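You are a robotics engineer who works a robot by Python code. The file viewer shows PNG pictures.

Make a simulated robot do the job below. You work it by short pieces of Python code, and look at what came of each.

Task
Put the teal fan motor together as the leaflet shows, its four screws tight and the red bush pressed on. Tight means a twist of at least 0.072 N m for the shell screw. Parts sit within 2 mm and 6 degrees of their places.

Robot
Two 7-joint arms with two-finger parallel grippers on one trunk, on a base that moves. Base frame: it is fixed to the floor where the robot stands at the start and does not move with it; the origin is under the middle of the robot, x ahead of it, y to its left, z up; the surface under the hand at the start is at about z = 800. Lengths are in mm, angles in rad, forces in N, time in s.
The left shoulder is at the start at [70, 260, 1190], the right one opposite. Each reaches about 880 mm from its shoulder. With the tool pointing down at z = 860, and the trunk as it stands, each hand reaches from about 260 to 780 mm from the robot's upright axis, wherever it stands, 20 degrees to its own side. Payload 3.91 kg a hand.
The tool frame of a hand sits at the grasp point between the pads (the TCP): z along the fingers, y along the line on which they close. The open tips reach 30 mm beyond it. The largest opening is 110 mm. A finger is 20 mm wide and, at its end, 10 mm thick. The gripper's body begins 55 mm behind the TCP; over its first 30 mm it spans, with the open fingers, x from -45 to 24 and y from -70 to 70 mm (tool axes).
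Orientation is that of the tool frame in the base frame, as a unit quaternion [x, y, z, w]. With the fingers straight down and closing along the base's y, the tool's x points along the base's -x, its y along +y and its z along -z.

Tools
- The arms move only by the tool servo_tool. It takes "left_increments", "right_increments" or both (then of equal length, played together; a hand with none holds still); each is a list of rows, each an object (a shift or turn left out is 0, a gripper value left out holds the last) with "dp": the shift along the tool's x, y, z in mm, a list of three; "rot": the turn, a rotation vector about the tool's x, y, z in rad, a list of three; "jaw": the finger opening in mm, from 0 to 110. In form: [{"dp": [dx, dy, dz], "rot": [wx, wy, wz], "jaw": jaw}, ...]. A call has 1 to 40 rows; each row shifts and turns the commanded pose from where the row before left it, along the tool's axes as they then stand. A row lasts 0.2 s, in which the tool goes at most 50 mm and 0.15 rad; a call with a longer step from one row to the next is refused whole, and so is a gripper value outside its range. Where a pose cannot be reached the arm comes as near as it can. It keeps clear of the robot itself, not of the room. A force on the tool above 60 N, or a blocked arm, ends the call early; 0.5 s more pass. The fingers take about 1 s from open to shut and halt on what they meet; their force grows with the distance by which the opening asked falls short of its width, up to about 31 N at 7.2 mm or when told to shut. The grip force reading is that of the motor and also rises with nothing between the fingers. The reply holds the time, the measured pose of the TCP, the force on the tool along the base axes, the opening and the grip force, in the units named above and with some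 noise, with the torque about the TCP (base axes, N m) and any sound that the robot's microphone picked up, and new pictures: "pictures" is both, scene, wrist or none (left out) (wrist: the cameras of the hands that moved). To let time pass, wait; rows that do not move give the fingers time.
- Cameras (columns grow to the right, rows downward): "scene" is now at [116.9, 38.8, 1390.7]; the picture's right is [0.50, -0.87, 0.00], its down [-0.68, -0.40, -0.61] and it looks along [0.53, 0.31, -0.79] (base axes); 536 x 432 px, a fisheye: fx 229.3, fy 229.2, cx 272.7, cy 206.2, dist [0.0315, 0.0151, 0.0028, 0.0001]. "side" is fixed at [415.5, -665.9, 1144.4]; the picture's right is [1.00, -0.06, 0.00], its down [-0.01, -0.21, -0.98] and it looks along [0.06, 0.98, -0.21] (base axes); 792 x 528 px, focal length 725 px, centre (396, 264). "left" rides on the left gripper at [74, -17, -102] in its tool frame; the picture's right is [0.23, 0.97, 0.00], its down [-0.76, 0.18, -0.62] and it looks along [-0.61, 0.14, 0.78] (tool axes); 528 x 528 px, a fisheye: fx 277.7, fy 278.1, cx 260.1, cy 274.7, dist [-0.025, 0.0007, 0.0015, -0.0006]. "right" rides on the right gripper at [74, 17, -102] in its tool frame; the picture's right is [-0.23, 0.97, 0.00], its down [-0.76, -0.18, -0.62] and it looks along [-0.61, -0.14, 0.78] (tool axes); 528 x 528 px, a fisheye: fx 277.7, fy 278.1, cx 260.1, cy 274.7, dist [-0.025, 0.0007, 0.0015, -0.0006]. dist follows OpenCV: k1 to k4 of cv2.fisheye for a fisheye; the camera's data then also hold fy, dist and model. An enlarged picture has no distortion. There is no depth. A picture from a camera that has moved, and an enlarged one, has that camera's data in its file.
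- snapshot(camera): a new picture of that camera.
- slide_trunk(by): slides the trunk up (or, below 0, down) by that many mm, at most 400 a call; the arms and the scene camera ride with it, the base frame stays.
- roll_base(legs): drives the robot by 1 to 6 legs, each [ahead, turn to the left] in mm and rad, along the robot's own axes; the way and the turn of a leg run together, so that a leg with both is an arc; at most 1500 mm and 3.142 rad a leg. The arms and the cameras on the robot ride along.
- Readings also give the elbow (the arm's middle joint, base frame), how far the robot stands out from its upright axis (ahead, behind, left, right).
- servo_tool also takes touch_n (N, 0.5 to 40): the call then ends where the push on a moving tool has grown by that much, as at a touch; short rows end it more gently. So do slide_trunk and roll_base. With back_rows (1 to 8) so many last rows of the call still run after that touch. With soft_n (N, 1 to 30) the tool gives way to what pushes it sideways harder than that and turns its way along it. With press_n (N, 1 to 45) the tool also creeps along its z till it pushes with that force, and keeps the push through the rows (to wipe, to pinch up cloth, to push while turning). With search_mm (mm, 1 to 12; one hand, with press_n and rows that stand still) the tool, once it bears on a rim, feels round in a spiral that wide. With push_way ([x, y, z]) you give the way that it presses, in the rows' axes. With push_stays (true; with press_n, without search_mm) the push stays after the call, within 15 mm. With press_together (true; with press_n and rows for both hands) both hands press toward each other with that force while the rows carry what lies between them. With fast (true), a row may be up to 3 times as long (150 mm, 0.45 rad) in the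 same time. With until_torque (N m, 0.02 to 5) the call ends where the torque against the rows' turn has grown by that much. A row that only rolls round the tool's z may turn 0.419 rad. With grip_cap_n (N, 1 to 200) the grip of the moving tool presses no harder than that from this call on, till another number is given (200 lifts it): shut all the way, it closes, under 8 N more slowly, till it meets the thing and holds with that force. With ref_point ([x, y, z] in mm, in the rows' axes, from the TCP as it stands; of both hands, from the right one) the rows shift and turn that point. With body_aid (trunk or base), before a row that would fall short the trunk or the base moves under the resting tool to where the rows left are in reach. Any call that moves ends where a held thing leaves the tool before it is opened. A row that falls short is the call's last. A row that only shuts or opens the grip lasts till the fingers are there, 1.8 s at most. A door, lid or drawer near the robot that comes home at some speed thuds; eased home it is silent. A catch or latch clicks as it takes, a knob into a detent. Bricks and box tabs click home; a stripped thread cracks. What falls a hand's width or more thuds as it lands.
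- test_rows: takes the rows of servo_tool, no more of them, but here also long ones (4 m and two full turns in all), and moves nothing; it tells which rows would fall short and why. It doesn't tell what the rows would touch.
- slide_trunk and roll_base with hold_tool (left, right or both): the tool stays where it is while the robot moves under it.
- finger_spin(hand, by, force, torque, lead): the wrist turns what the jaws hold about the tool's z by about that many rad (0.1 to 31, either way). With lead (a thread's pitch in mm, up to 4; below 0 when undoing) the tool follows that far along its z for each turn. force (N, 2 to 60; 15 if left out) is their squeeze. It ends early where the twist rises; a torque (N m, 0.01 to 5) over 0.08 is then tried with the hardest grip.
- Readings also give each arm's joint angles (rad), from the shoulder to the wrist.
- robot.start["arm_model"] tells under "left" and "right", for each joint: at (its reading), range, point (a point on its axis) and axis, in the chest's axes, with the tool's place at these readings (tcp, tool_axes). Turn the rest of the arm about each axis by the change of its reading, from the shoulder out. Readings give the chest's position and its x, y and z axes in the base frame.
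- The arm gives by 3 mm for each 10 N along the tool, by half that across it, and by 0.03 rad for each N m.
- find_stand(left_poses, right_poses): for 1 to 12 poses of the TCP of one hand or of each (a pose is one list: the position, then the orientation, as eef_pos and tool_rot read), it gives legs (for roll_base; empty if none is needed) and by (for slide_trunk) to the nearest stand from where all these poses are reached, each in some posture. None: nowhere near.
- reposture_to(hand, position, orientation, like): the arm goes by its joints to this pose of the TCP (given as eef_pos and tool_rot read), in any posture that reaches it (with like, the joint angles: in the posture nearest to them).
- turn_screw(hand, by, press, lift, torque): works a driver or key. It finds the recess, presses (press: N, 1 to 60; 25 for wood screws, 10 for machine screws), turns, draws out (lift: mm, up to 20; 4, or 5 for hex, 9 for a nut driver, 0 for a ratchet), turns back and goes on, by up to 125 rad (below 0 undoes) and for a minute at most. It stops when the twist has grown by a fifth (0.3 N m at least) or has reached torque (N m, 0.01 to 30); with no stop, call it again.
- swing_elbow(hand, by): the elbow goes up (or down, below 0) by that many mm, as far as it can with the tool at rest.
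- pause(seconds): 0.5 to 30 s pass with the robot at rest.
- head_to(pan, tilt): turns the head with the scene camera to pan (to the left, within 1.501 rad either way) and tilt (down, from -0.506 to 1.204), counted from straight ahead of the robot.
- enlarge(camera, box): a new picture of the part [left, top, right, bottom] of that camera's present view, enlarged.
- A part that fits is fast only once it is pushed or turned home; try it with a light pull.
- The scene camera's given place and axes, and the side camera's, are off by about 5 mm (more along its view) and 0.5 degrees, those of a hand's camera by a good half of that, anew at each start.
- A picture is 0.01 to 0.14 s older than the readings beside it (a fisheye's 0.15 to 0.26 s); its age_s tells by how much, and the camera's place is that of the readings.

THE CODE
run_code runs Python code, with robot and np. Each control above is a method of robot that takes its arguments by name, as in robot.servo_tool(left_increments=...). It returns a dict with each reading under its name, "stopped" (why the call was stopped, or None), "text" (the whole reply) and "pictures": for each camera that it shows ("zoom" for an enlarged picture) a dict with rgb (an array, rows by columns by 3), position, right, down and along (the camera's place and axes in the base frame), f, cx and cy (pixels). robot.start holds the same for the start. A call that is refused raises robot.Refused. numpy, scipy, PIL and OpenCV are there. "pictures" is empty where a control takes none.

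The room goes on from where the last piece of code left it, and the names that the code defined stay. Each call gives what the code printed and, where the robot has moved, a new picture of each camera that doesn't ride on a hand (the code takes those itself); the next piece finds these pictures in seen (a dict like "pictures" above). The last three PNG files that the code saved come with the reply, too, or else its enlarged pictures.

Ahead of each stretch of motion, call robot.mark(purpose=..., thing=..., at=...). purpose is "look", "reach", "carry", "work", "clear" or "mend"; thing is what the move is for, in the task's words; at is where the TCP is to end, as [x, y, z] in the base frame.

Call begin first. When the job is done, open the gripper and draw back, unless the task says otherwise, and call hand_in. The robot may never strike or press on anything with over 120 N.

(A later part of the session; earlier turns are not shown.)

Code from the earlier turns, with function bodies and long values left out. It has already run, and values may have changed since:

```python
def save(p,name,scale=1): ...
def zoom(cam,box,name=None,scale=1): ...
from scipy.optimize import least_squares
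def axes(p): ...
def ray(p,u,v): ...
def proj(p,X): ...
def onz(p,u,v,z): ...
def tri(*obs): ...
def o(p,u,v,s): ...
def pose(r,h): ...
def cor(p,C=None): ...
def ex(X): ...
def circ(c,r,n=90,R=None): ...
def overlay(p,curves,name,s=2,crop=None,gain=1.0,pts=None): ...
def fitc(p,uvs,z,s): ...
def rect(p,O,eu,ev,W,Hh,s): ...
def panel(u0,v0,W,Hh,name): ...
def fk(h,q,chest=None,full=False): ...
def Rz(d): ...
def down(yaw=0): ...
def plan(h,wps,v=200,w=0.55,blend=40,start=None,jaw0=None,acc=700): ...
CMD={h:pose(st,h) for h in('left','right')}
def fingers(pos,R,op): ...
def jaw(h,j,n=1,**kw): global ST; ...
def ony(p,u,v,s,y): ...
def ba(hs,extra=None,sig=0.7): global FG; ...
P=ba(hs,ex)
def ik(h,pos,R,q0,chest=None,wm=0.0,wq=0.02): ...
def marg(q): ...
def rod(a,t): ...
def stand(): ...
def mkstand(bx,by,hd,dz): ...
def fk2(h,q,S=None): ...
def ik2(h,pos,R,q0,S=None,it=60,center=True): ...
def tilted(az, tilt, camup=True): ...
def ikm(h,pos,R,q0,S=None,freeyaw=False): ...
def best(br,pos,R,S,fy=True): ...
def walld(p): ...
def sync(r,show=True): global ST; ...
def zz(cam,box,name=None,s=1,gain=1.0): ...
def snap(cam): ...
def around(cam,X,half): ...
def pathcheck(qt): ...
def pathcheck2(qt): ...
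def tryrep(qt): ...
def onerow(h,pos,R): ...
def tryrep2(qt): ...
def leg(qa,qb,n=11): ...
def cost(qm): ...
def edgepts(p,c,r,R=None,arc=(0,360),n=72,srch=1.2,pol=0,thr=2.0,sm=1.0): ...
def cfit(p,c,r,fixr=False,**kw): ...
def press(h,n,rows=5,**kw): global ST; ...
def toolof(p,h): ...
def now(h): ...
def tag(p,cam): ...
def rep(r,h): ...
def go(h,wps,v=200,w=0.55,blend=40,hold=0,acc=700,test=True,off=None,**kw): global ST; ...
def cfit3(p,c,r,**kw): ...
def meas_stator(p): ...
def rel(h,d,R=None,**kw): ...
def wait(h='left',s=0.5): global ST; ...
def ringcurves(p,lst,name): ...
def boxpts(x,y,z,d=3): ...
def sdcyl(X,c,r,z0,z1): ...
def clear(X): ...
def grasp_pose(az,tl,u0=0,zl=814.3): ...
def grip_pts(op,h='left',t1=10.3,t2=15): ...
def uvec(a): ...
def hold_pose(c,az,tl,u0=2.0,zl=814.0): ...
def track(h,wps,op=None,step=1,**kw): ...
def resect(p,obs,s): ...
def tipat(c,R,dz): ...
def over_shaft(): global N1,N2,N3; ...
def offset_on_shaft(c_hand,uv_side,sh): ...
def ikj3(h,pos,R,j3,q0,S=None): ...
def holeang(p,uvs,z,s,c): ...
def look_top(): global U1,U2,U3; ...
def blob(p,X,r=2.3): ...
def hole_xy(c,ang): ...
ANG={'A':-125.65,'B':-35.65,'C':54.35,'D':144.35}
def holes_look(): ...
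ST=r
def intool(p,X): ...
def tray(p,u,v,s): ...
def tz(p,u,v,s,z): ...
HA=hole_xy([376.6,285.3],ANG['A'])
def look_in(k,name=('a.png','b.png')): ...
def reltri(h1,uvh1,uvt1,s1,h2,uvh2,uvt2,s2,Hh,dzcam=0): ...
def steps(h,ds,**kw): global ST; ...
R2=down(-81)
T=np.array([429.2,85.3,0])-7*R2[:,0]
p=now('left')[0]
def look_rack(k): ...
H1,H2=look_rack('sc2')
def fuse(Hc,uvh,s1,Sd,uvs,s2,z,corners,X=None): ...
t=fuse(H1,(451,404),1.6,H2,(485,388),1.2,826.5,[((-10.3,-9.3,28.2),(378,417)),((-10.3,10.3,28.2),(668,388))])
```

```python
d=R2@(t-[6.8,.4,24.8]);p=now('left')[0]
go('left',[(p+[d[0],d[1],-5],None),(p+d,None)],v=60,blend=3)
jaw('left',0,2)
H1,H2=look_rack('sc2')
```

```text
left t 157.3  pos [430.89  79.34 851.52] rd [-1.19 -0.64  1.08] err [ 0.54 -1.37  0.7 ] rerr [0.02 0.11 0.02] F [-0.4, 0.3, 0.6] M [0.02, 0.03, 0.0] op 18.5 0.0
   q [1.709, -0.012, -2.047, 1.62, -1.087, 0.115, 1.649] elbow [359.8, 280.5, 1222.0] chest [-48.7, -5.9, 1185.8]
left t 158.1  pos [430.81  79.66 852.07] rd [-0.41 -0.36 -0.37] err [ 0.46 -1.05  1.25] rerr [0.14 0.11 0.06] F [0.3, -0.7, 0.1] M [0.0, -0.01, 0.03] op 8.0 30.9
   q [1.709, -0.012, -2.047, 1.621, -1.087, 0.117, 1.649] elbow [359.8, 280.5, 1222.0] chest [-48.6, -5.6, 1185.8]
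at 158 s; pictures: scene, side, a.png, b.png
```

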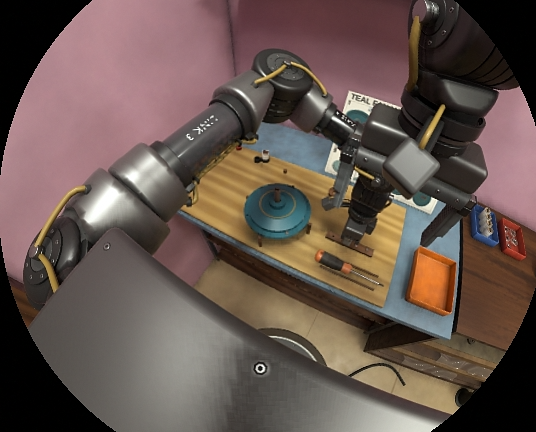

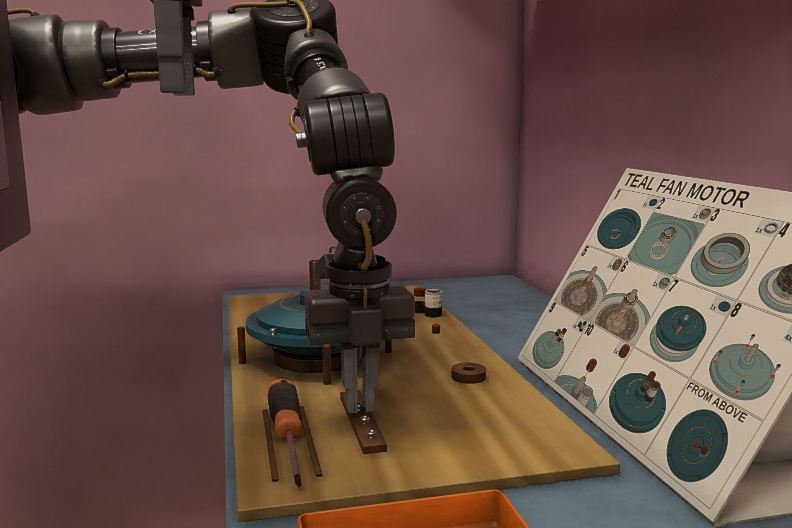

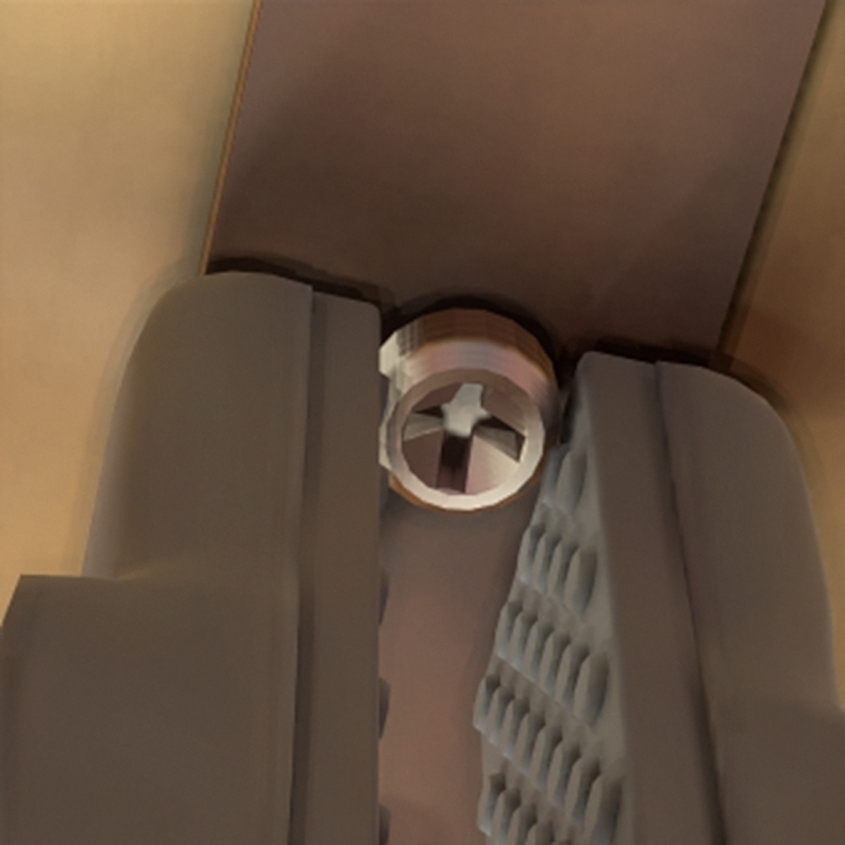

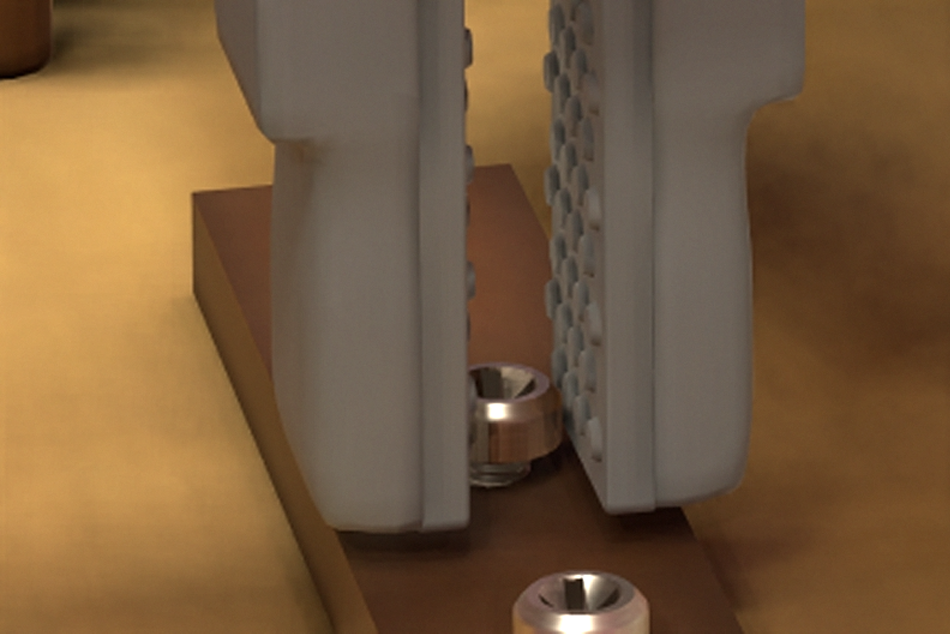

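```python
t=fuse(H1,(464,440),1.6,H2,(499,383),1.2,826.7,[((-10.3,-4.1,28.2),(468,525)),((-10.3,5.1,28.2),(608,513))])
RB=down(ANG['B']);HB=hole_xy([376.9,286.0],ANG['B']);T=HB-RB@[t[0]+.2,0.4,0]
robot.mark(purpose='carry',thing='second screw',at=[T[0],T[1],903])
p=now('left')[0]
go('left',[(p+[0,0,45],None),([445,160,935],down(-58)),([T[0]+1,T[1]-1,930],RB),([T[0],T[1],913],None)],hold=2,blend=25,v=170)
H1,H2=look_in('B')
```

```text
X [429.56  82.04 826.7 ] hand off [-0.94 -4.02 -0.15] res 0.31 in tool [ 6.3   0.74 25.24]
left t 160.8  pos [452.03 233.62 913.17] rd [ 1.07 -0.32 -1.07] err [-0.21  2.15  0.17] rerr [-0.03 -0.04  0.02] F [0.1, 0.0, 0.8] M [0.02, -0.03, 0.0] op 8.0 31.1
   q [1.792, 0.367, -1.986, 1.728, -1.208, 0.152, 2.157] elbow [323.4, 416.8, 1256.9] chest [-49.1, -6.9, 1187.9]
at 161 s; pictures: scene, side, a.png, b.png
```

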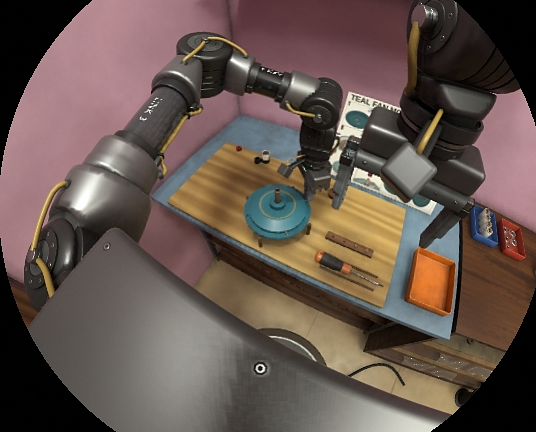

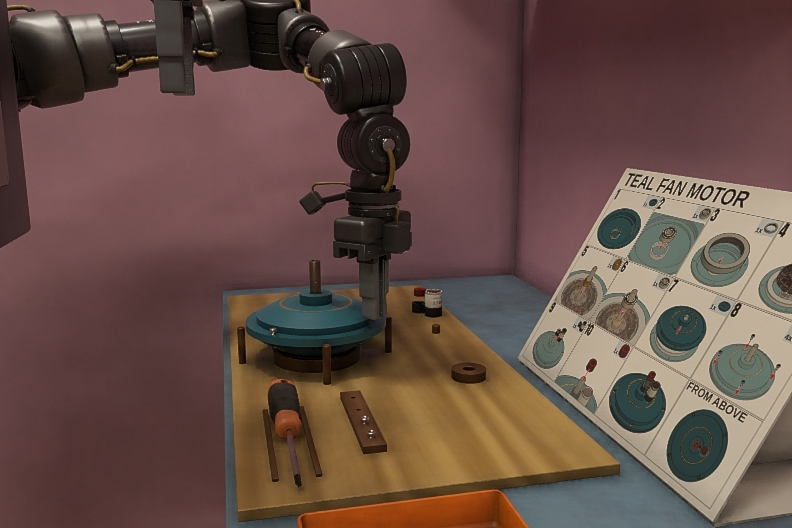

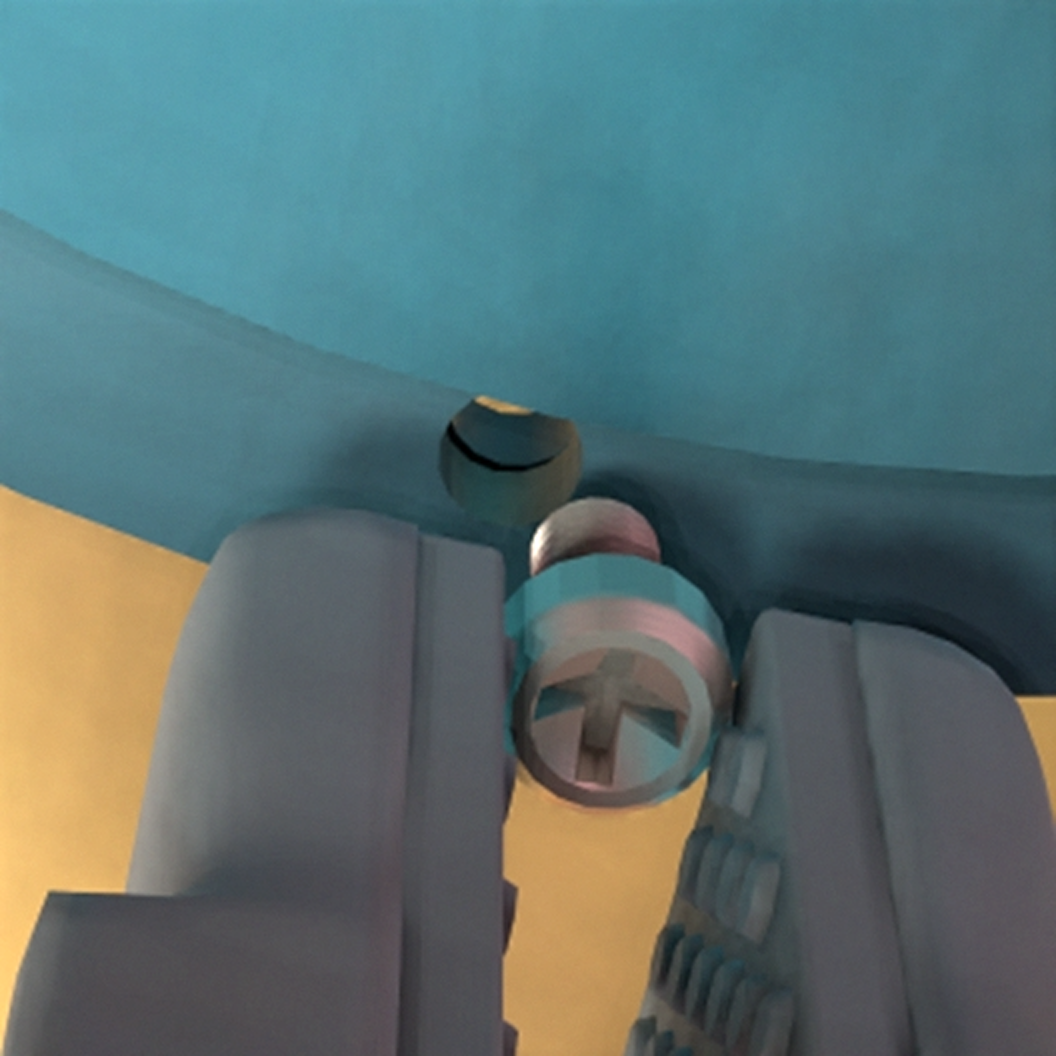

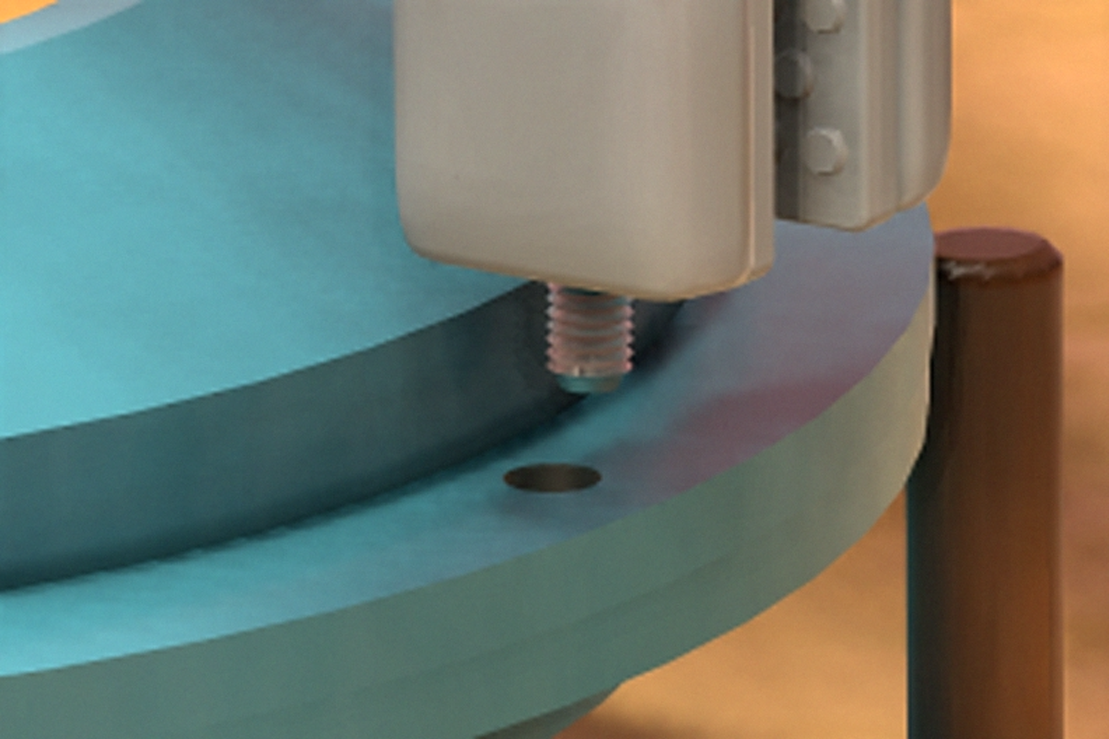

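```python
d,e=reltri(H1,(511,456),(596,558),2,H2,(552,477),(590,363),1.4,HB);print(d,e,RB.T@d)
print('hole in tool',intool(H1,onz(*o(cor(H1),511,456,2),868)))
print(tz(H1,611,718,2,25.2),tz(H1,596,558,2,39.3))
Xs=onz(*o(cor(H2),552,477,1.4),868)
fuse(H1,(511,456),2,H2,(552,477),1.4,868,[((-10.3,-4.1,28.2),(773,264))])
```

```text
[2.46 2.5  6.13] [0.13, 0.13] [-0.54  3.47 -6.13]
hole in tool [ 6.54 -3.12 45.16]
[ 6.43  0.57 25.2 ] [ 5.77  0.45 39.3 ]
X [445.43 232.66 868.  ] hand off [ 0.31 -2.4  -1.07] res 0.59 in tool [ 6.49 -2.85 44.1 ]
at 161 s; pictures: none, as the robot has not moved
```

```python
rel('left',[-2.5,-2.5,-2.8],v=40,hold=2)
H1,H2=look_in('B')
```

```text
left t 161.5  pos [450.09 230.96 910.41] rd [ 0.11 -0.96  0.09] err [ 0.56 -0.16  0.04] rerr [-0.08 -0.06 -0.11] F [0.1, -0.6, 0.4] M [0.0, -0.01, 0.0] op 8.0 31.1
   q [1.787, 0.363, -1.983, 1.738, -1.208, 0.145, 2.169] elbow [325.3, 414.3, 1252.3] chest [-49.3, -6.7, 1187.8]
at 162 s; pictures: scene, side, a.png, b.png
```

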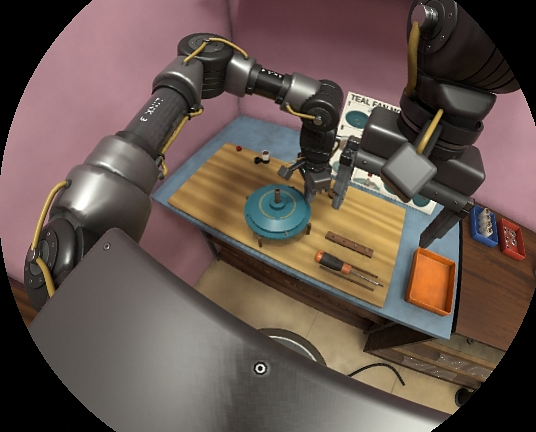

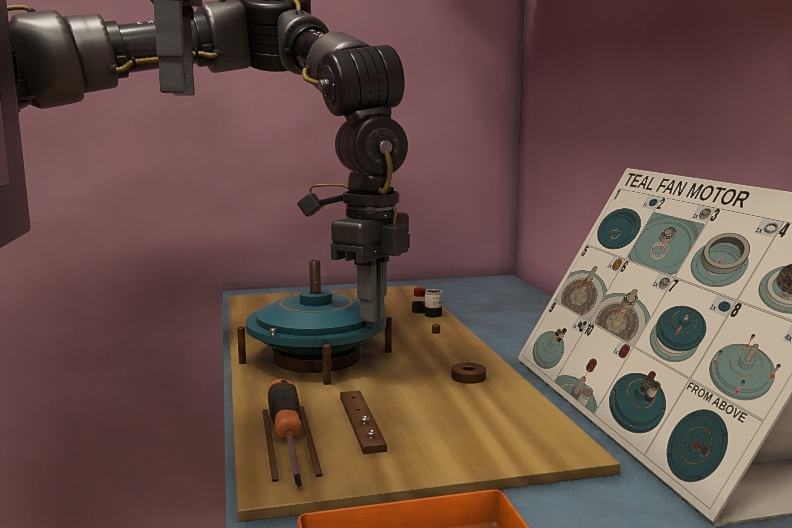

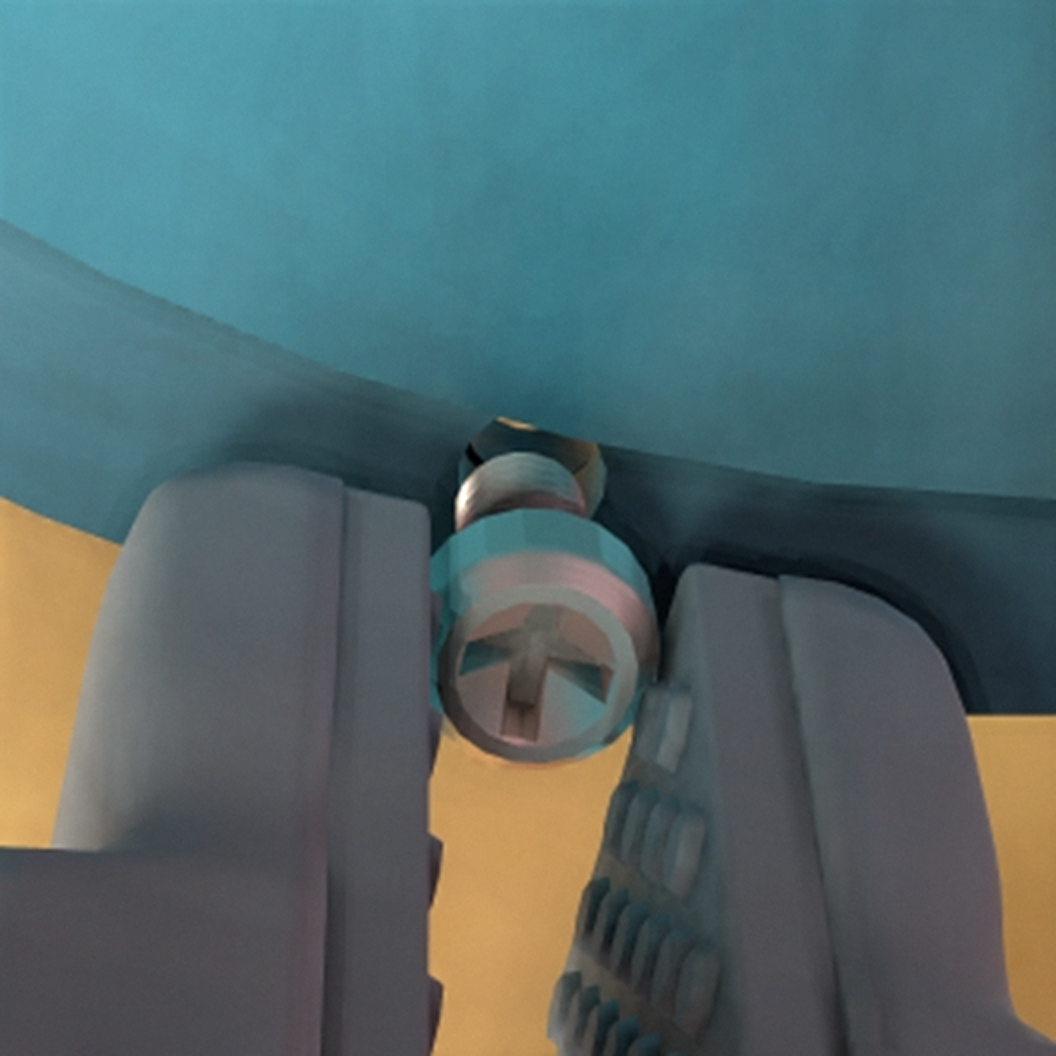

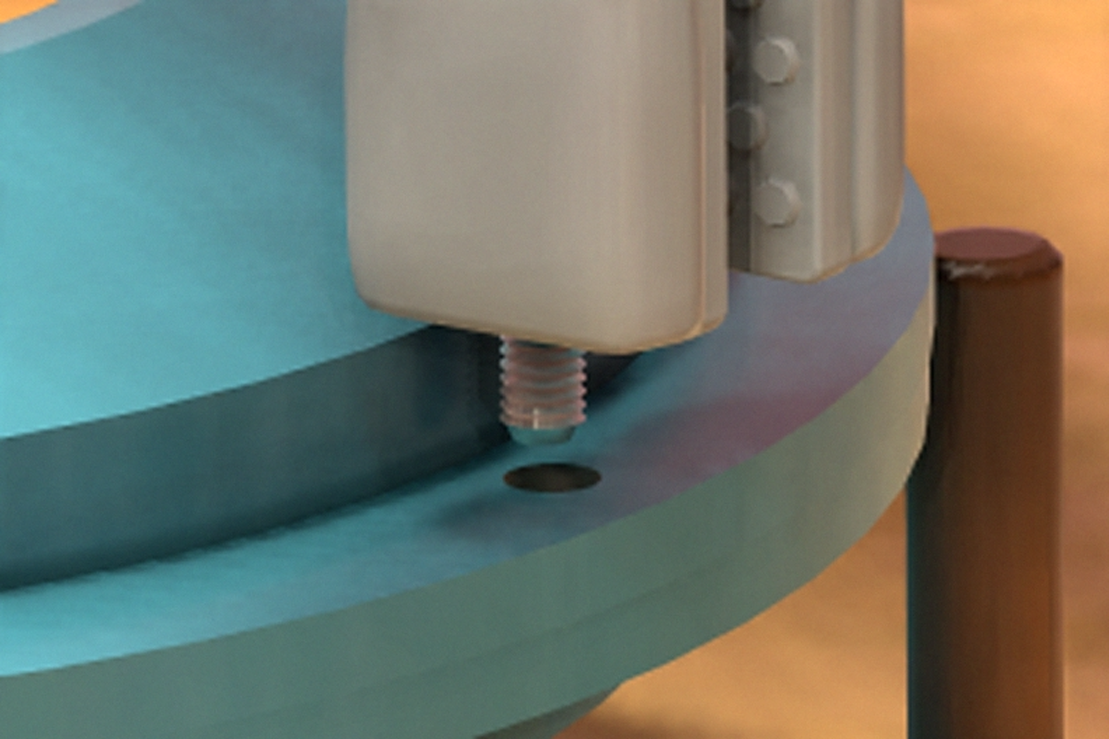

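```python
d,e=reltri(H1,(533,479),(521,513),2,H2,(552,477),(543,416),1.4,HB);print(d,e,RB.T@d)
assert np.hypot(*d[:2])<1.2
steps('left',[[-d[0],-d[1],-1]]+[[0,0,-1.5]]*6,touch_n=3)
wait()
H1,H2=look_in('B')
```

```text
[-0.53 -0.36  3.79] [0.03, 0.03] [ 0.22 -0.6  -3.79]
left t 163.7 STOP pos [449.55 231.48 901.21] rd [ 0.65 -0.58 -0.01] err [-1.07  0.16  0.8 ] rerr [-0.14 -0.11 -0.18] F [0.0, -0.5, 1.3] M [-0.02, 0.07, 0.0] op 7.9 30.7
   q [1.768, 0.361, -1.988, 1.728, -1.199, 0.129, 2.162] elbow [327.1, 415.0, 1246.6] chest [-49.5, -6.7, 1187.8]
   >> stopped in row 7 (left hand): the force on the tool changed by as much as was asked; the commanded pose now lies on the row's line, as far along as the tool got
left t 164.2  pos [449.61 231.51 901.17] rd [ 0.69 -0.71  0.03] err [-1.01  0.19  0.76] rerr [-0.08 -0.03 -0.16] F [-2.0, 1.3, 0.0] M [0.06, 0.05, -0.04] op 7.9 31.5
   q [1.768, 0.36, -1.988, 1.726, -1.201, 0.131, 2.161] elbow [324.8, 415.8, 1243.3] chest [-49.6, -6.4, 1187.8]
at 164 s; pictures: scene, side, a.png, b.png
```

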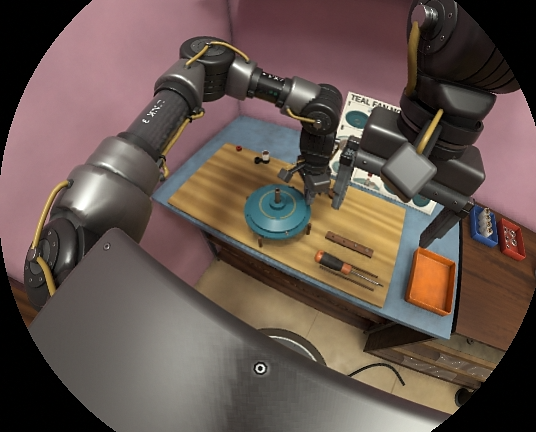

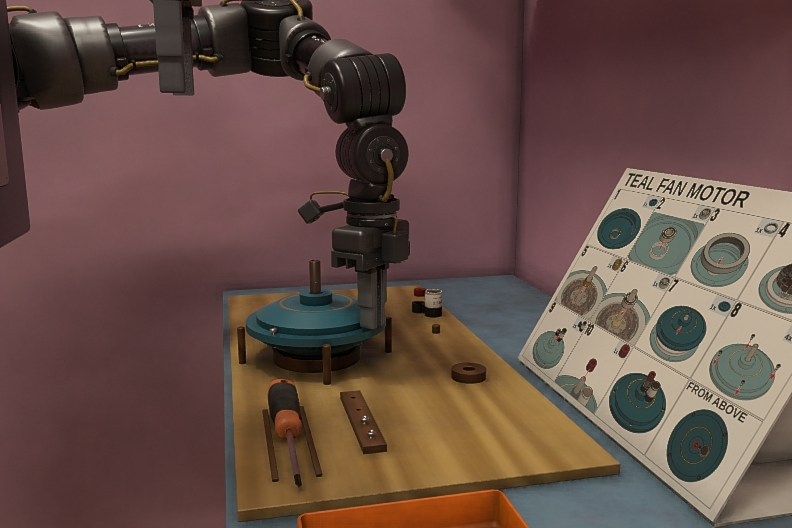

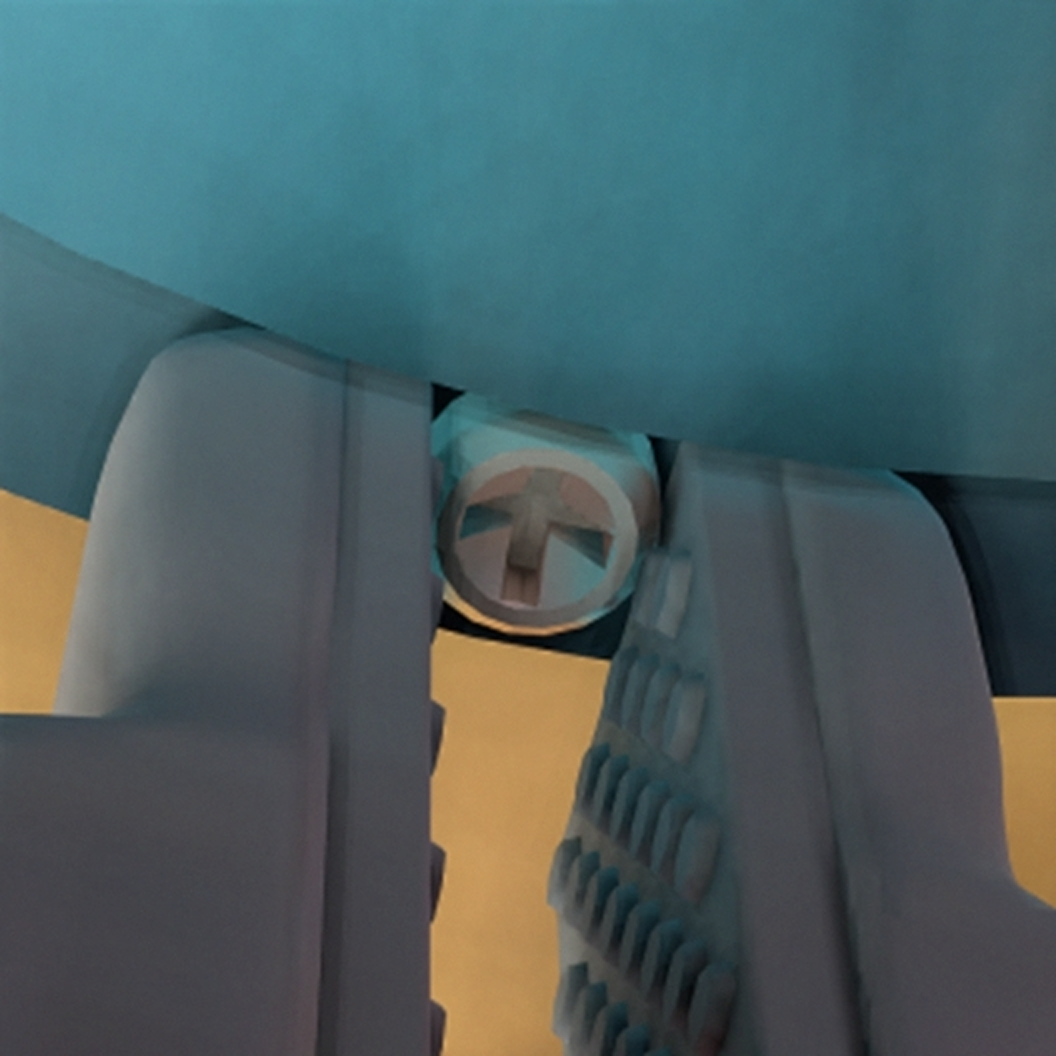

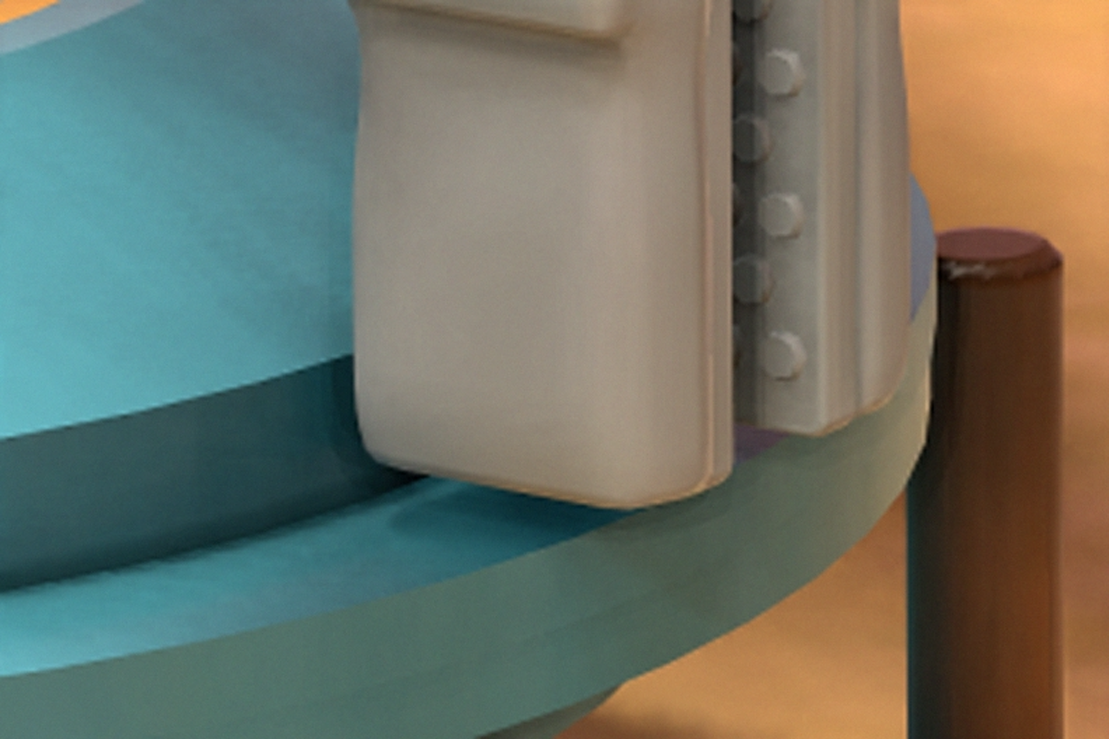

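```python
robot.mark(purpose='clear',thing='second screw',at=[450,231,930])
jaw('left',18,1)
R2=down(-100)
T=np.array([434.9,51.5,0])-7*R2[:,0]
robot.mark(purpose='reach',thing='third screw',at=[T[0],T[1],852])
p=now('left')[0]
go('left',[(p+[1,-.5,35],None),([443,140,935],down(-70)),([T[0],T[1],905],R2),([T[0],T[1],862],None)],hold=2,blend=22,v=180)
H1,H2=look_rack('sc3')
zz('side',around('side',HB+[0,0,5],16),'c.png',1,2.0);
```

```text
left t 165.4  pos [450.75 230.69 900.89] rd [ 0.35 -0.89  0.71] err [ 0.14 -0.63  0.48] rerr [-0.02  0.02 -0.1 ] F [0.1, -0.6, -0.4] M [0.01, 0.01, 0.0] op 17.9 0.0
   q [1.768, 0.358, -1.988, 1.723, -1.201, 0.131, 2.161] elbow [328.9, 414.1, 1247.6] chest [-49.2, -6.7, 1187.8]
left t 168.6  pos [432.17  42.64 860.76] rd [-0.07 -0.34  1.04] err [-1.52 -1.96 -1.24] rerr [0.17 0.09 0.09] F [-1.2, -0.4, -0.3] M [-0.01, 0.01, 0.0] op 17.9 0.1
   q [1.717, -0.106, -2.042, 1.545, -1.089, 0.159, 1.346] elbow [359.8, 245.8, 1228.3] chest [-49.2, -8.0, 1188.7]
at 169 s; pictures: scene, side, a.png, b.png, c.png
```

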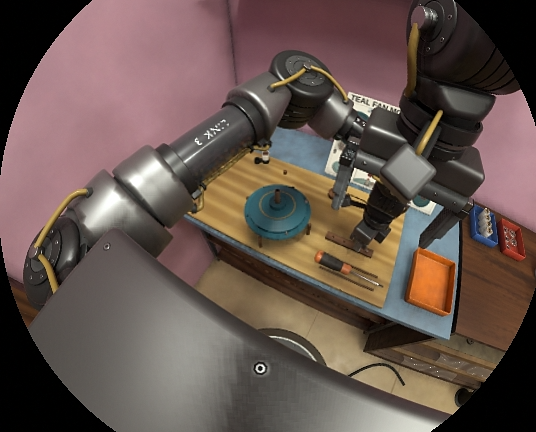

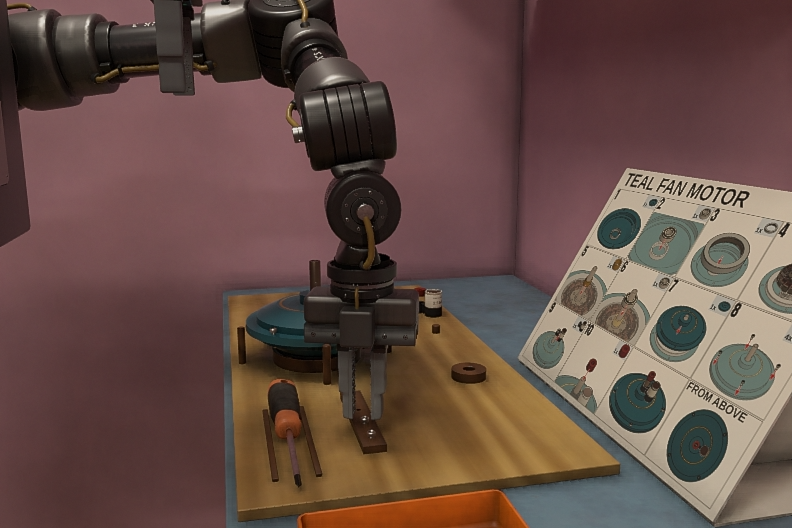

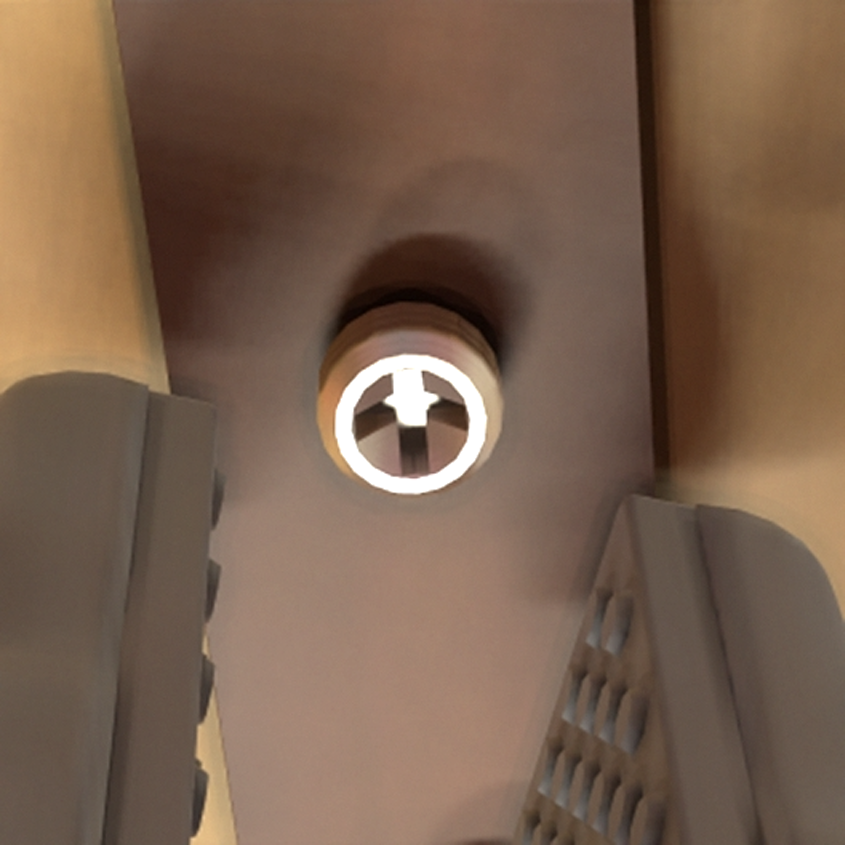

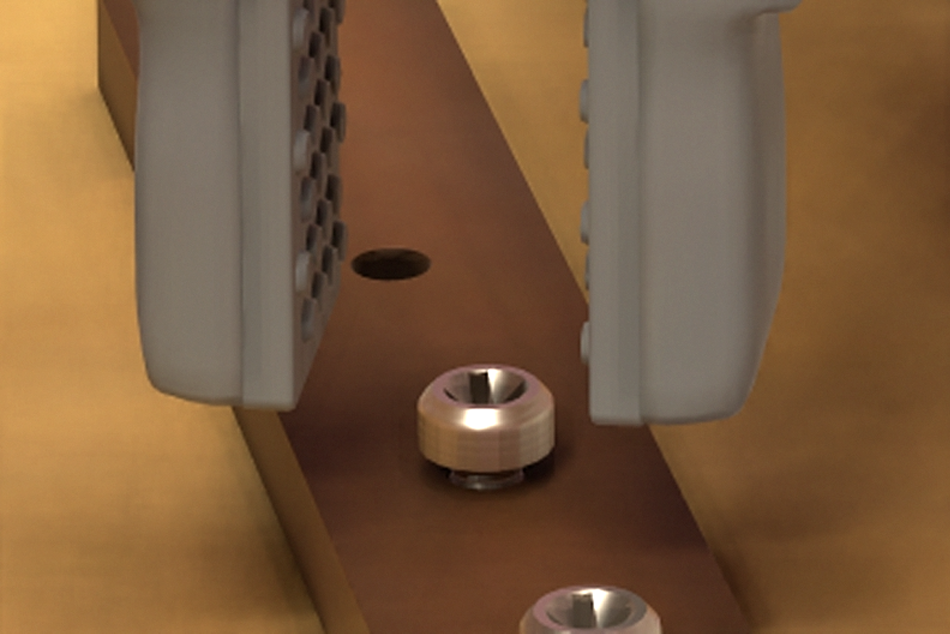

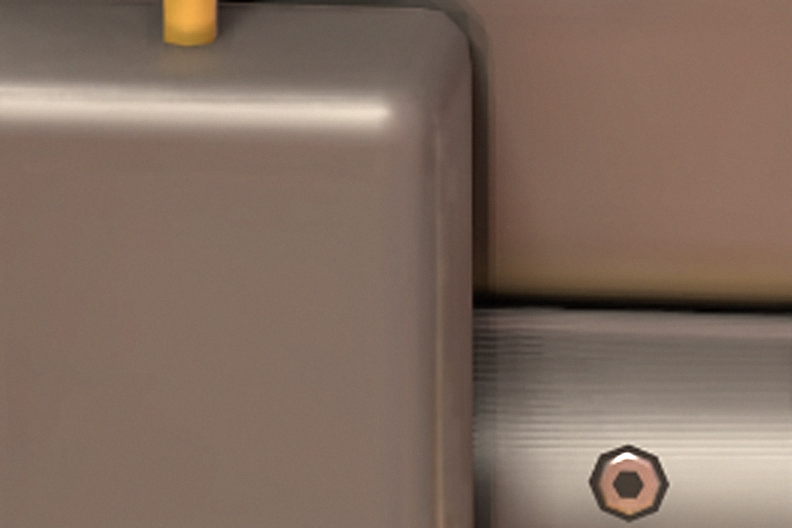

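```python
t=fuse(H1,(411,424),1.6,H2,(486,385),1.2,826.5,[((-10.3,-9.1,28.2),(294,410)),((-10.3,10.1,28.2),(591,422))])
assert abs(t[1])<3 and 4<t[0]<12 and 32<t[2]<38
d=R2@(t-[7.2,.4,24.9]);p=now('left')[0]
go('left',[(p+[d[0],d[1],-5],None),(p+d,None)],v=60,blend=3)
jaw('left',0,2)
H1,H2=look_rack('sc3')
```

```text
X [434.27  47.2  826.5 ] hand off [ 0.15 -4.03  0.22] res 0.15 in tool [ 8.7   0.52 34.51]
left t 169.5  pos [433.29  45.88 850.69] rd [-2.29 -0.28  0.21] err [ 0.74  1.78 -0.47] rerr [0.07 0.11 0.22] F [0.3, 0.0, 0.7] M [0.0, -0.05, -0.02] op 17.9 0.0
   q [1.696, -0.103, -2.054, 1.538, -1.08, 0.143, 1.337] elbow [362.7, 245.5, 1223.2] chest [-49.0, -8.0, 1188.7]
left t 170.5  pos [433.28  44.68 851.46] rd [-1.48  1.02  0.24] err [0.73 0.59 0.3 ] rerr [ 0.1   0.12 -0.24] F [0.2, -0.4, -0.8] M [0.02, -0.02, 0.0] op 7.6 30.9
   q [1.7, -0.103, -2.054, 1.538, -1.08, 0.145, 1.33] elbow [360.6, 242.9, 1222.7] chest [-49.0, -7.9, 1188.7]
at 171 s; pictures: scene, side, a.png, b.png
```

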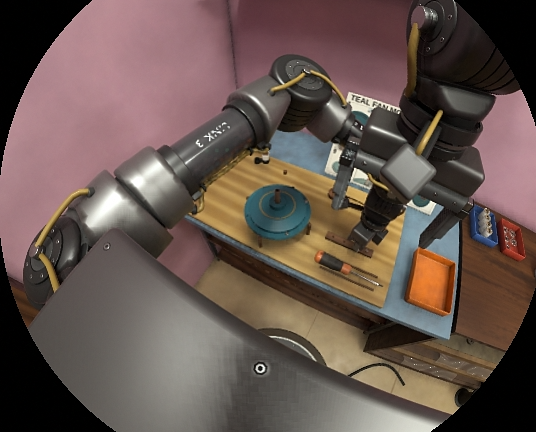

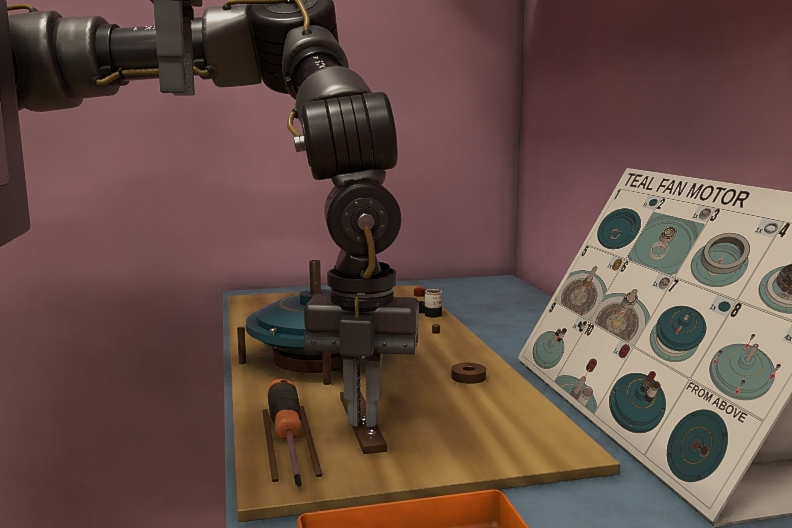

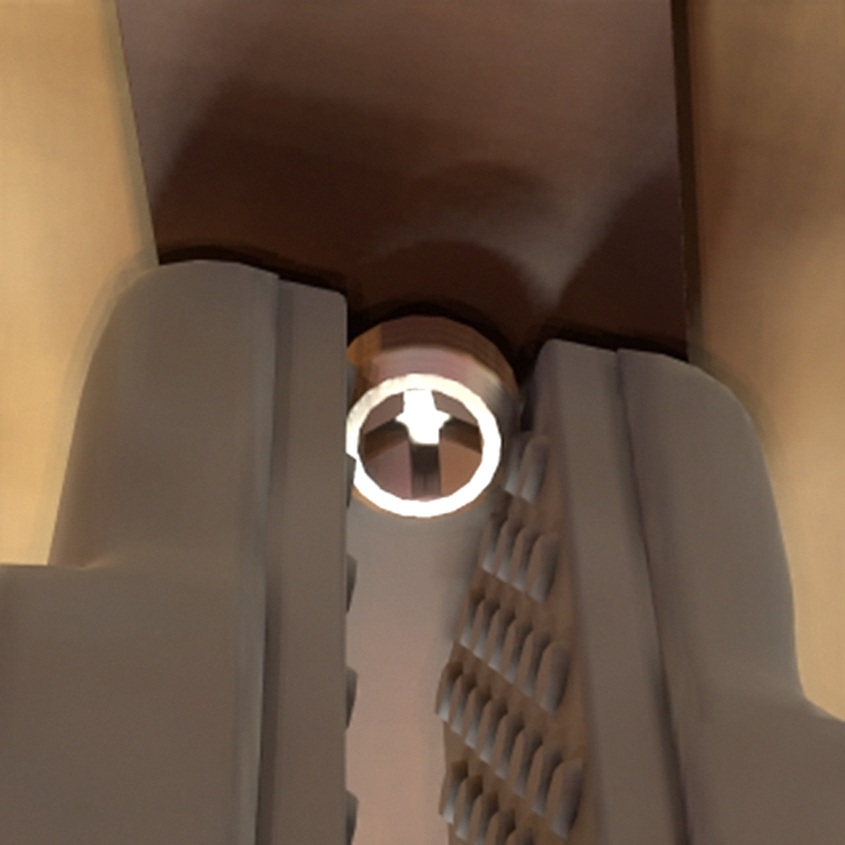

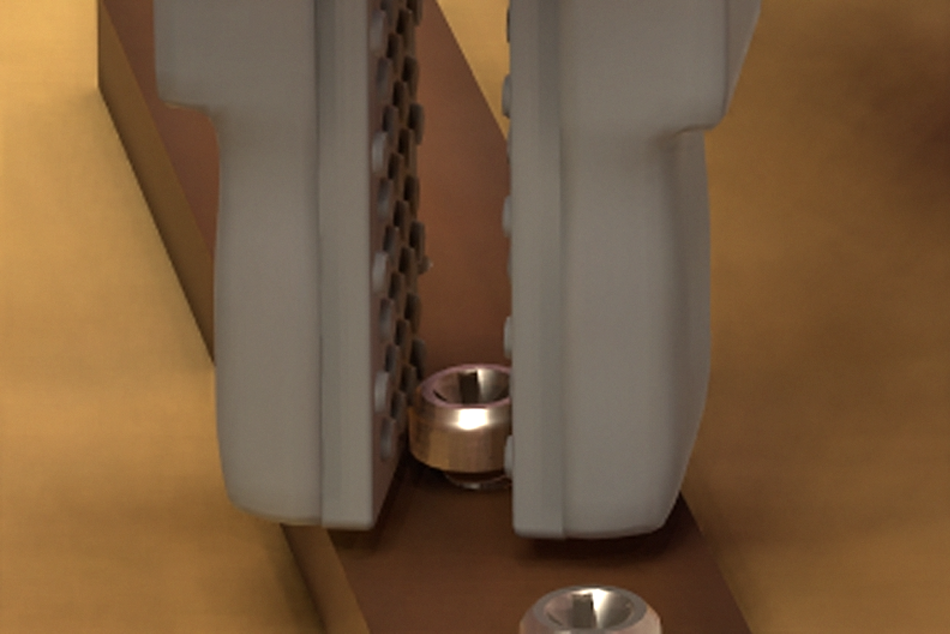

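```python
t=fuse(H1,(422,445),1.6,H2,(473,385),1.2,826.5,[((-10.3,-3.9,28.2),(372,529)),((-10.3,4.9,28.2),(514,535))])
assert t[0]>4.8
RD_=down(-215.65);HD=hole_xy([376.9,286.0],ANG['D']);T=HD-RD_@[t[0]+.3,0.4,0]
robot.mark(purpose='carry',thing='third screw',at=[T[0],T[1],903])
p=now('left')[0]
wps=[(p+[0,0,45],None),([400,125,940],down(-125)),([330,225,948],down(-170)),([T[0]-1.5,T[1]+1,935],RD_),([T[0],T[1],914],None)]
go('left',wps,hold=2,blend=25,v=170,w=.65)
def look_far(k):
    Hh=hole_xy([376.6,285.3],ANG[k])
    a=zz('left',around('left',Hh+[0,0,4],24),'a.png',2,1.6)
    b=zz('side',around('side',Hh+[0,0,18],18),'b.png',1.4,2.0)
    return a,b
H1,H2=look_far('D')
zz('side',around('side',HB+[0,0,5],16),'c.png',.8,2.0);
```

```text
X [433.41  47.26 826.5 ] hand off [-1.01 -2.88 -0.04] res 0.36 in tool [ 5.54  0.21 24.93]
left t 175.0  pos [303.24 340.77 913.81] rd [ 1.16  1.43 -0.51] err [ 1.14  0.63 -0.19] rerr [ 0.01 -0.16  0.01] F [0.4, -0.1, -0.4] M [-0.03, 0.02, 0.0] op 7.6 30.5
   q [1.96, 0.759, -2.204, 2.313, -1.119, -0.028, -0.873] elbow [225.9, 534.7, 1281.5] chest [-49.4, -7.8, 1189.0]
at 175 s; pictures: scene, side, a.png, b.png, c.png
```

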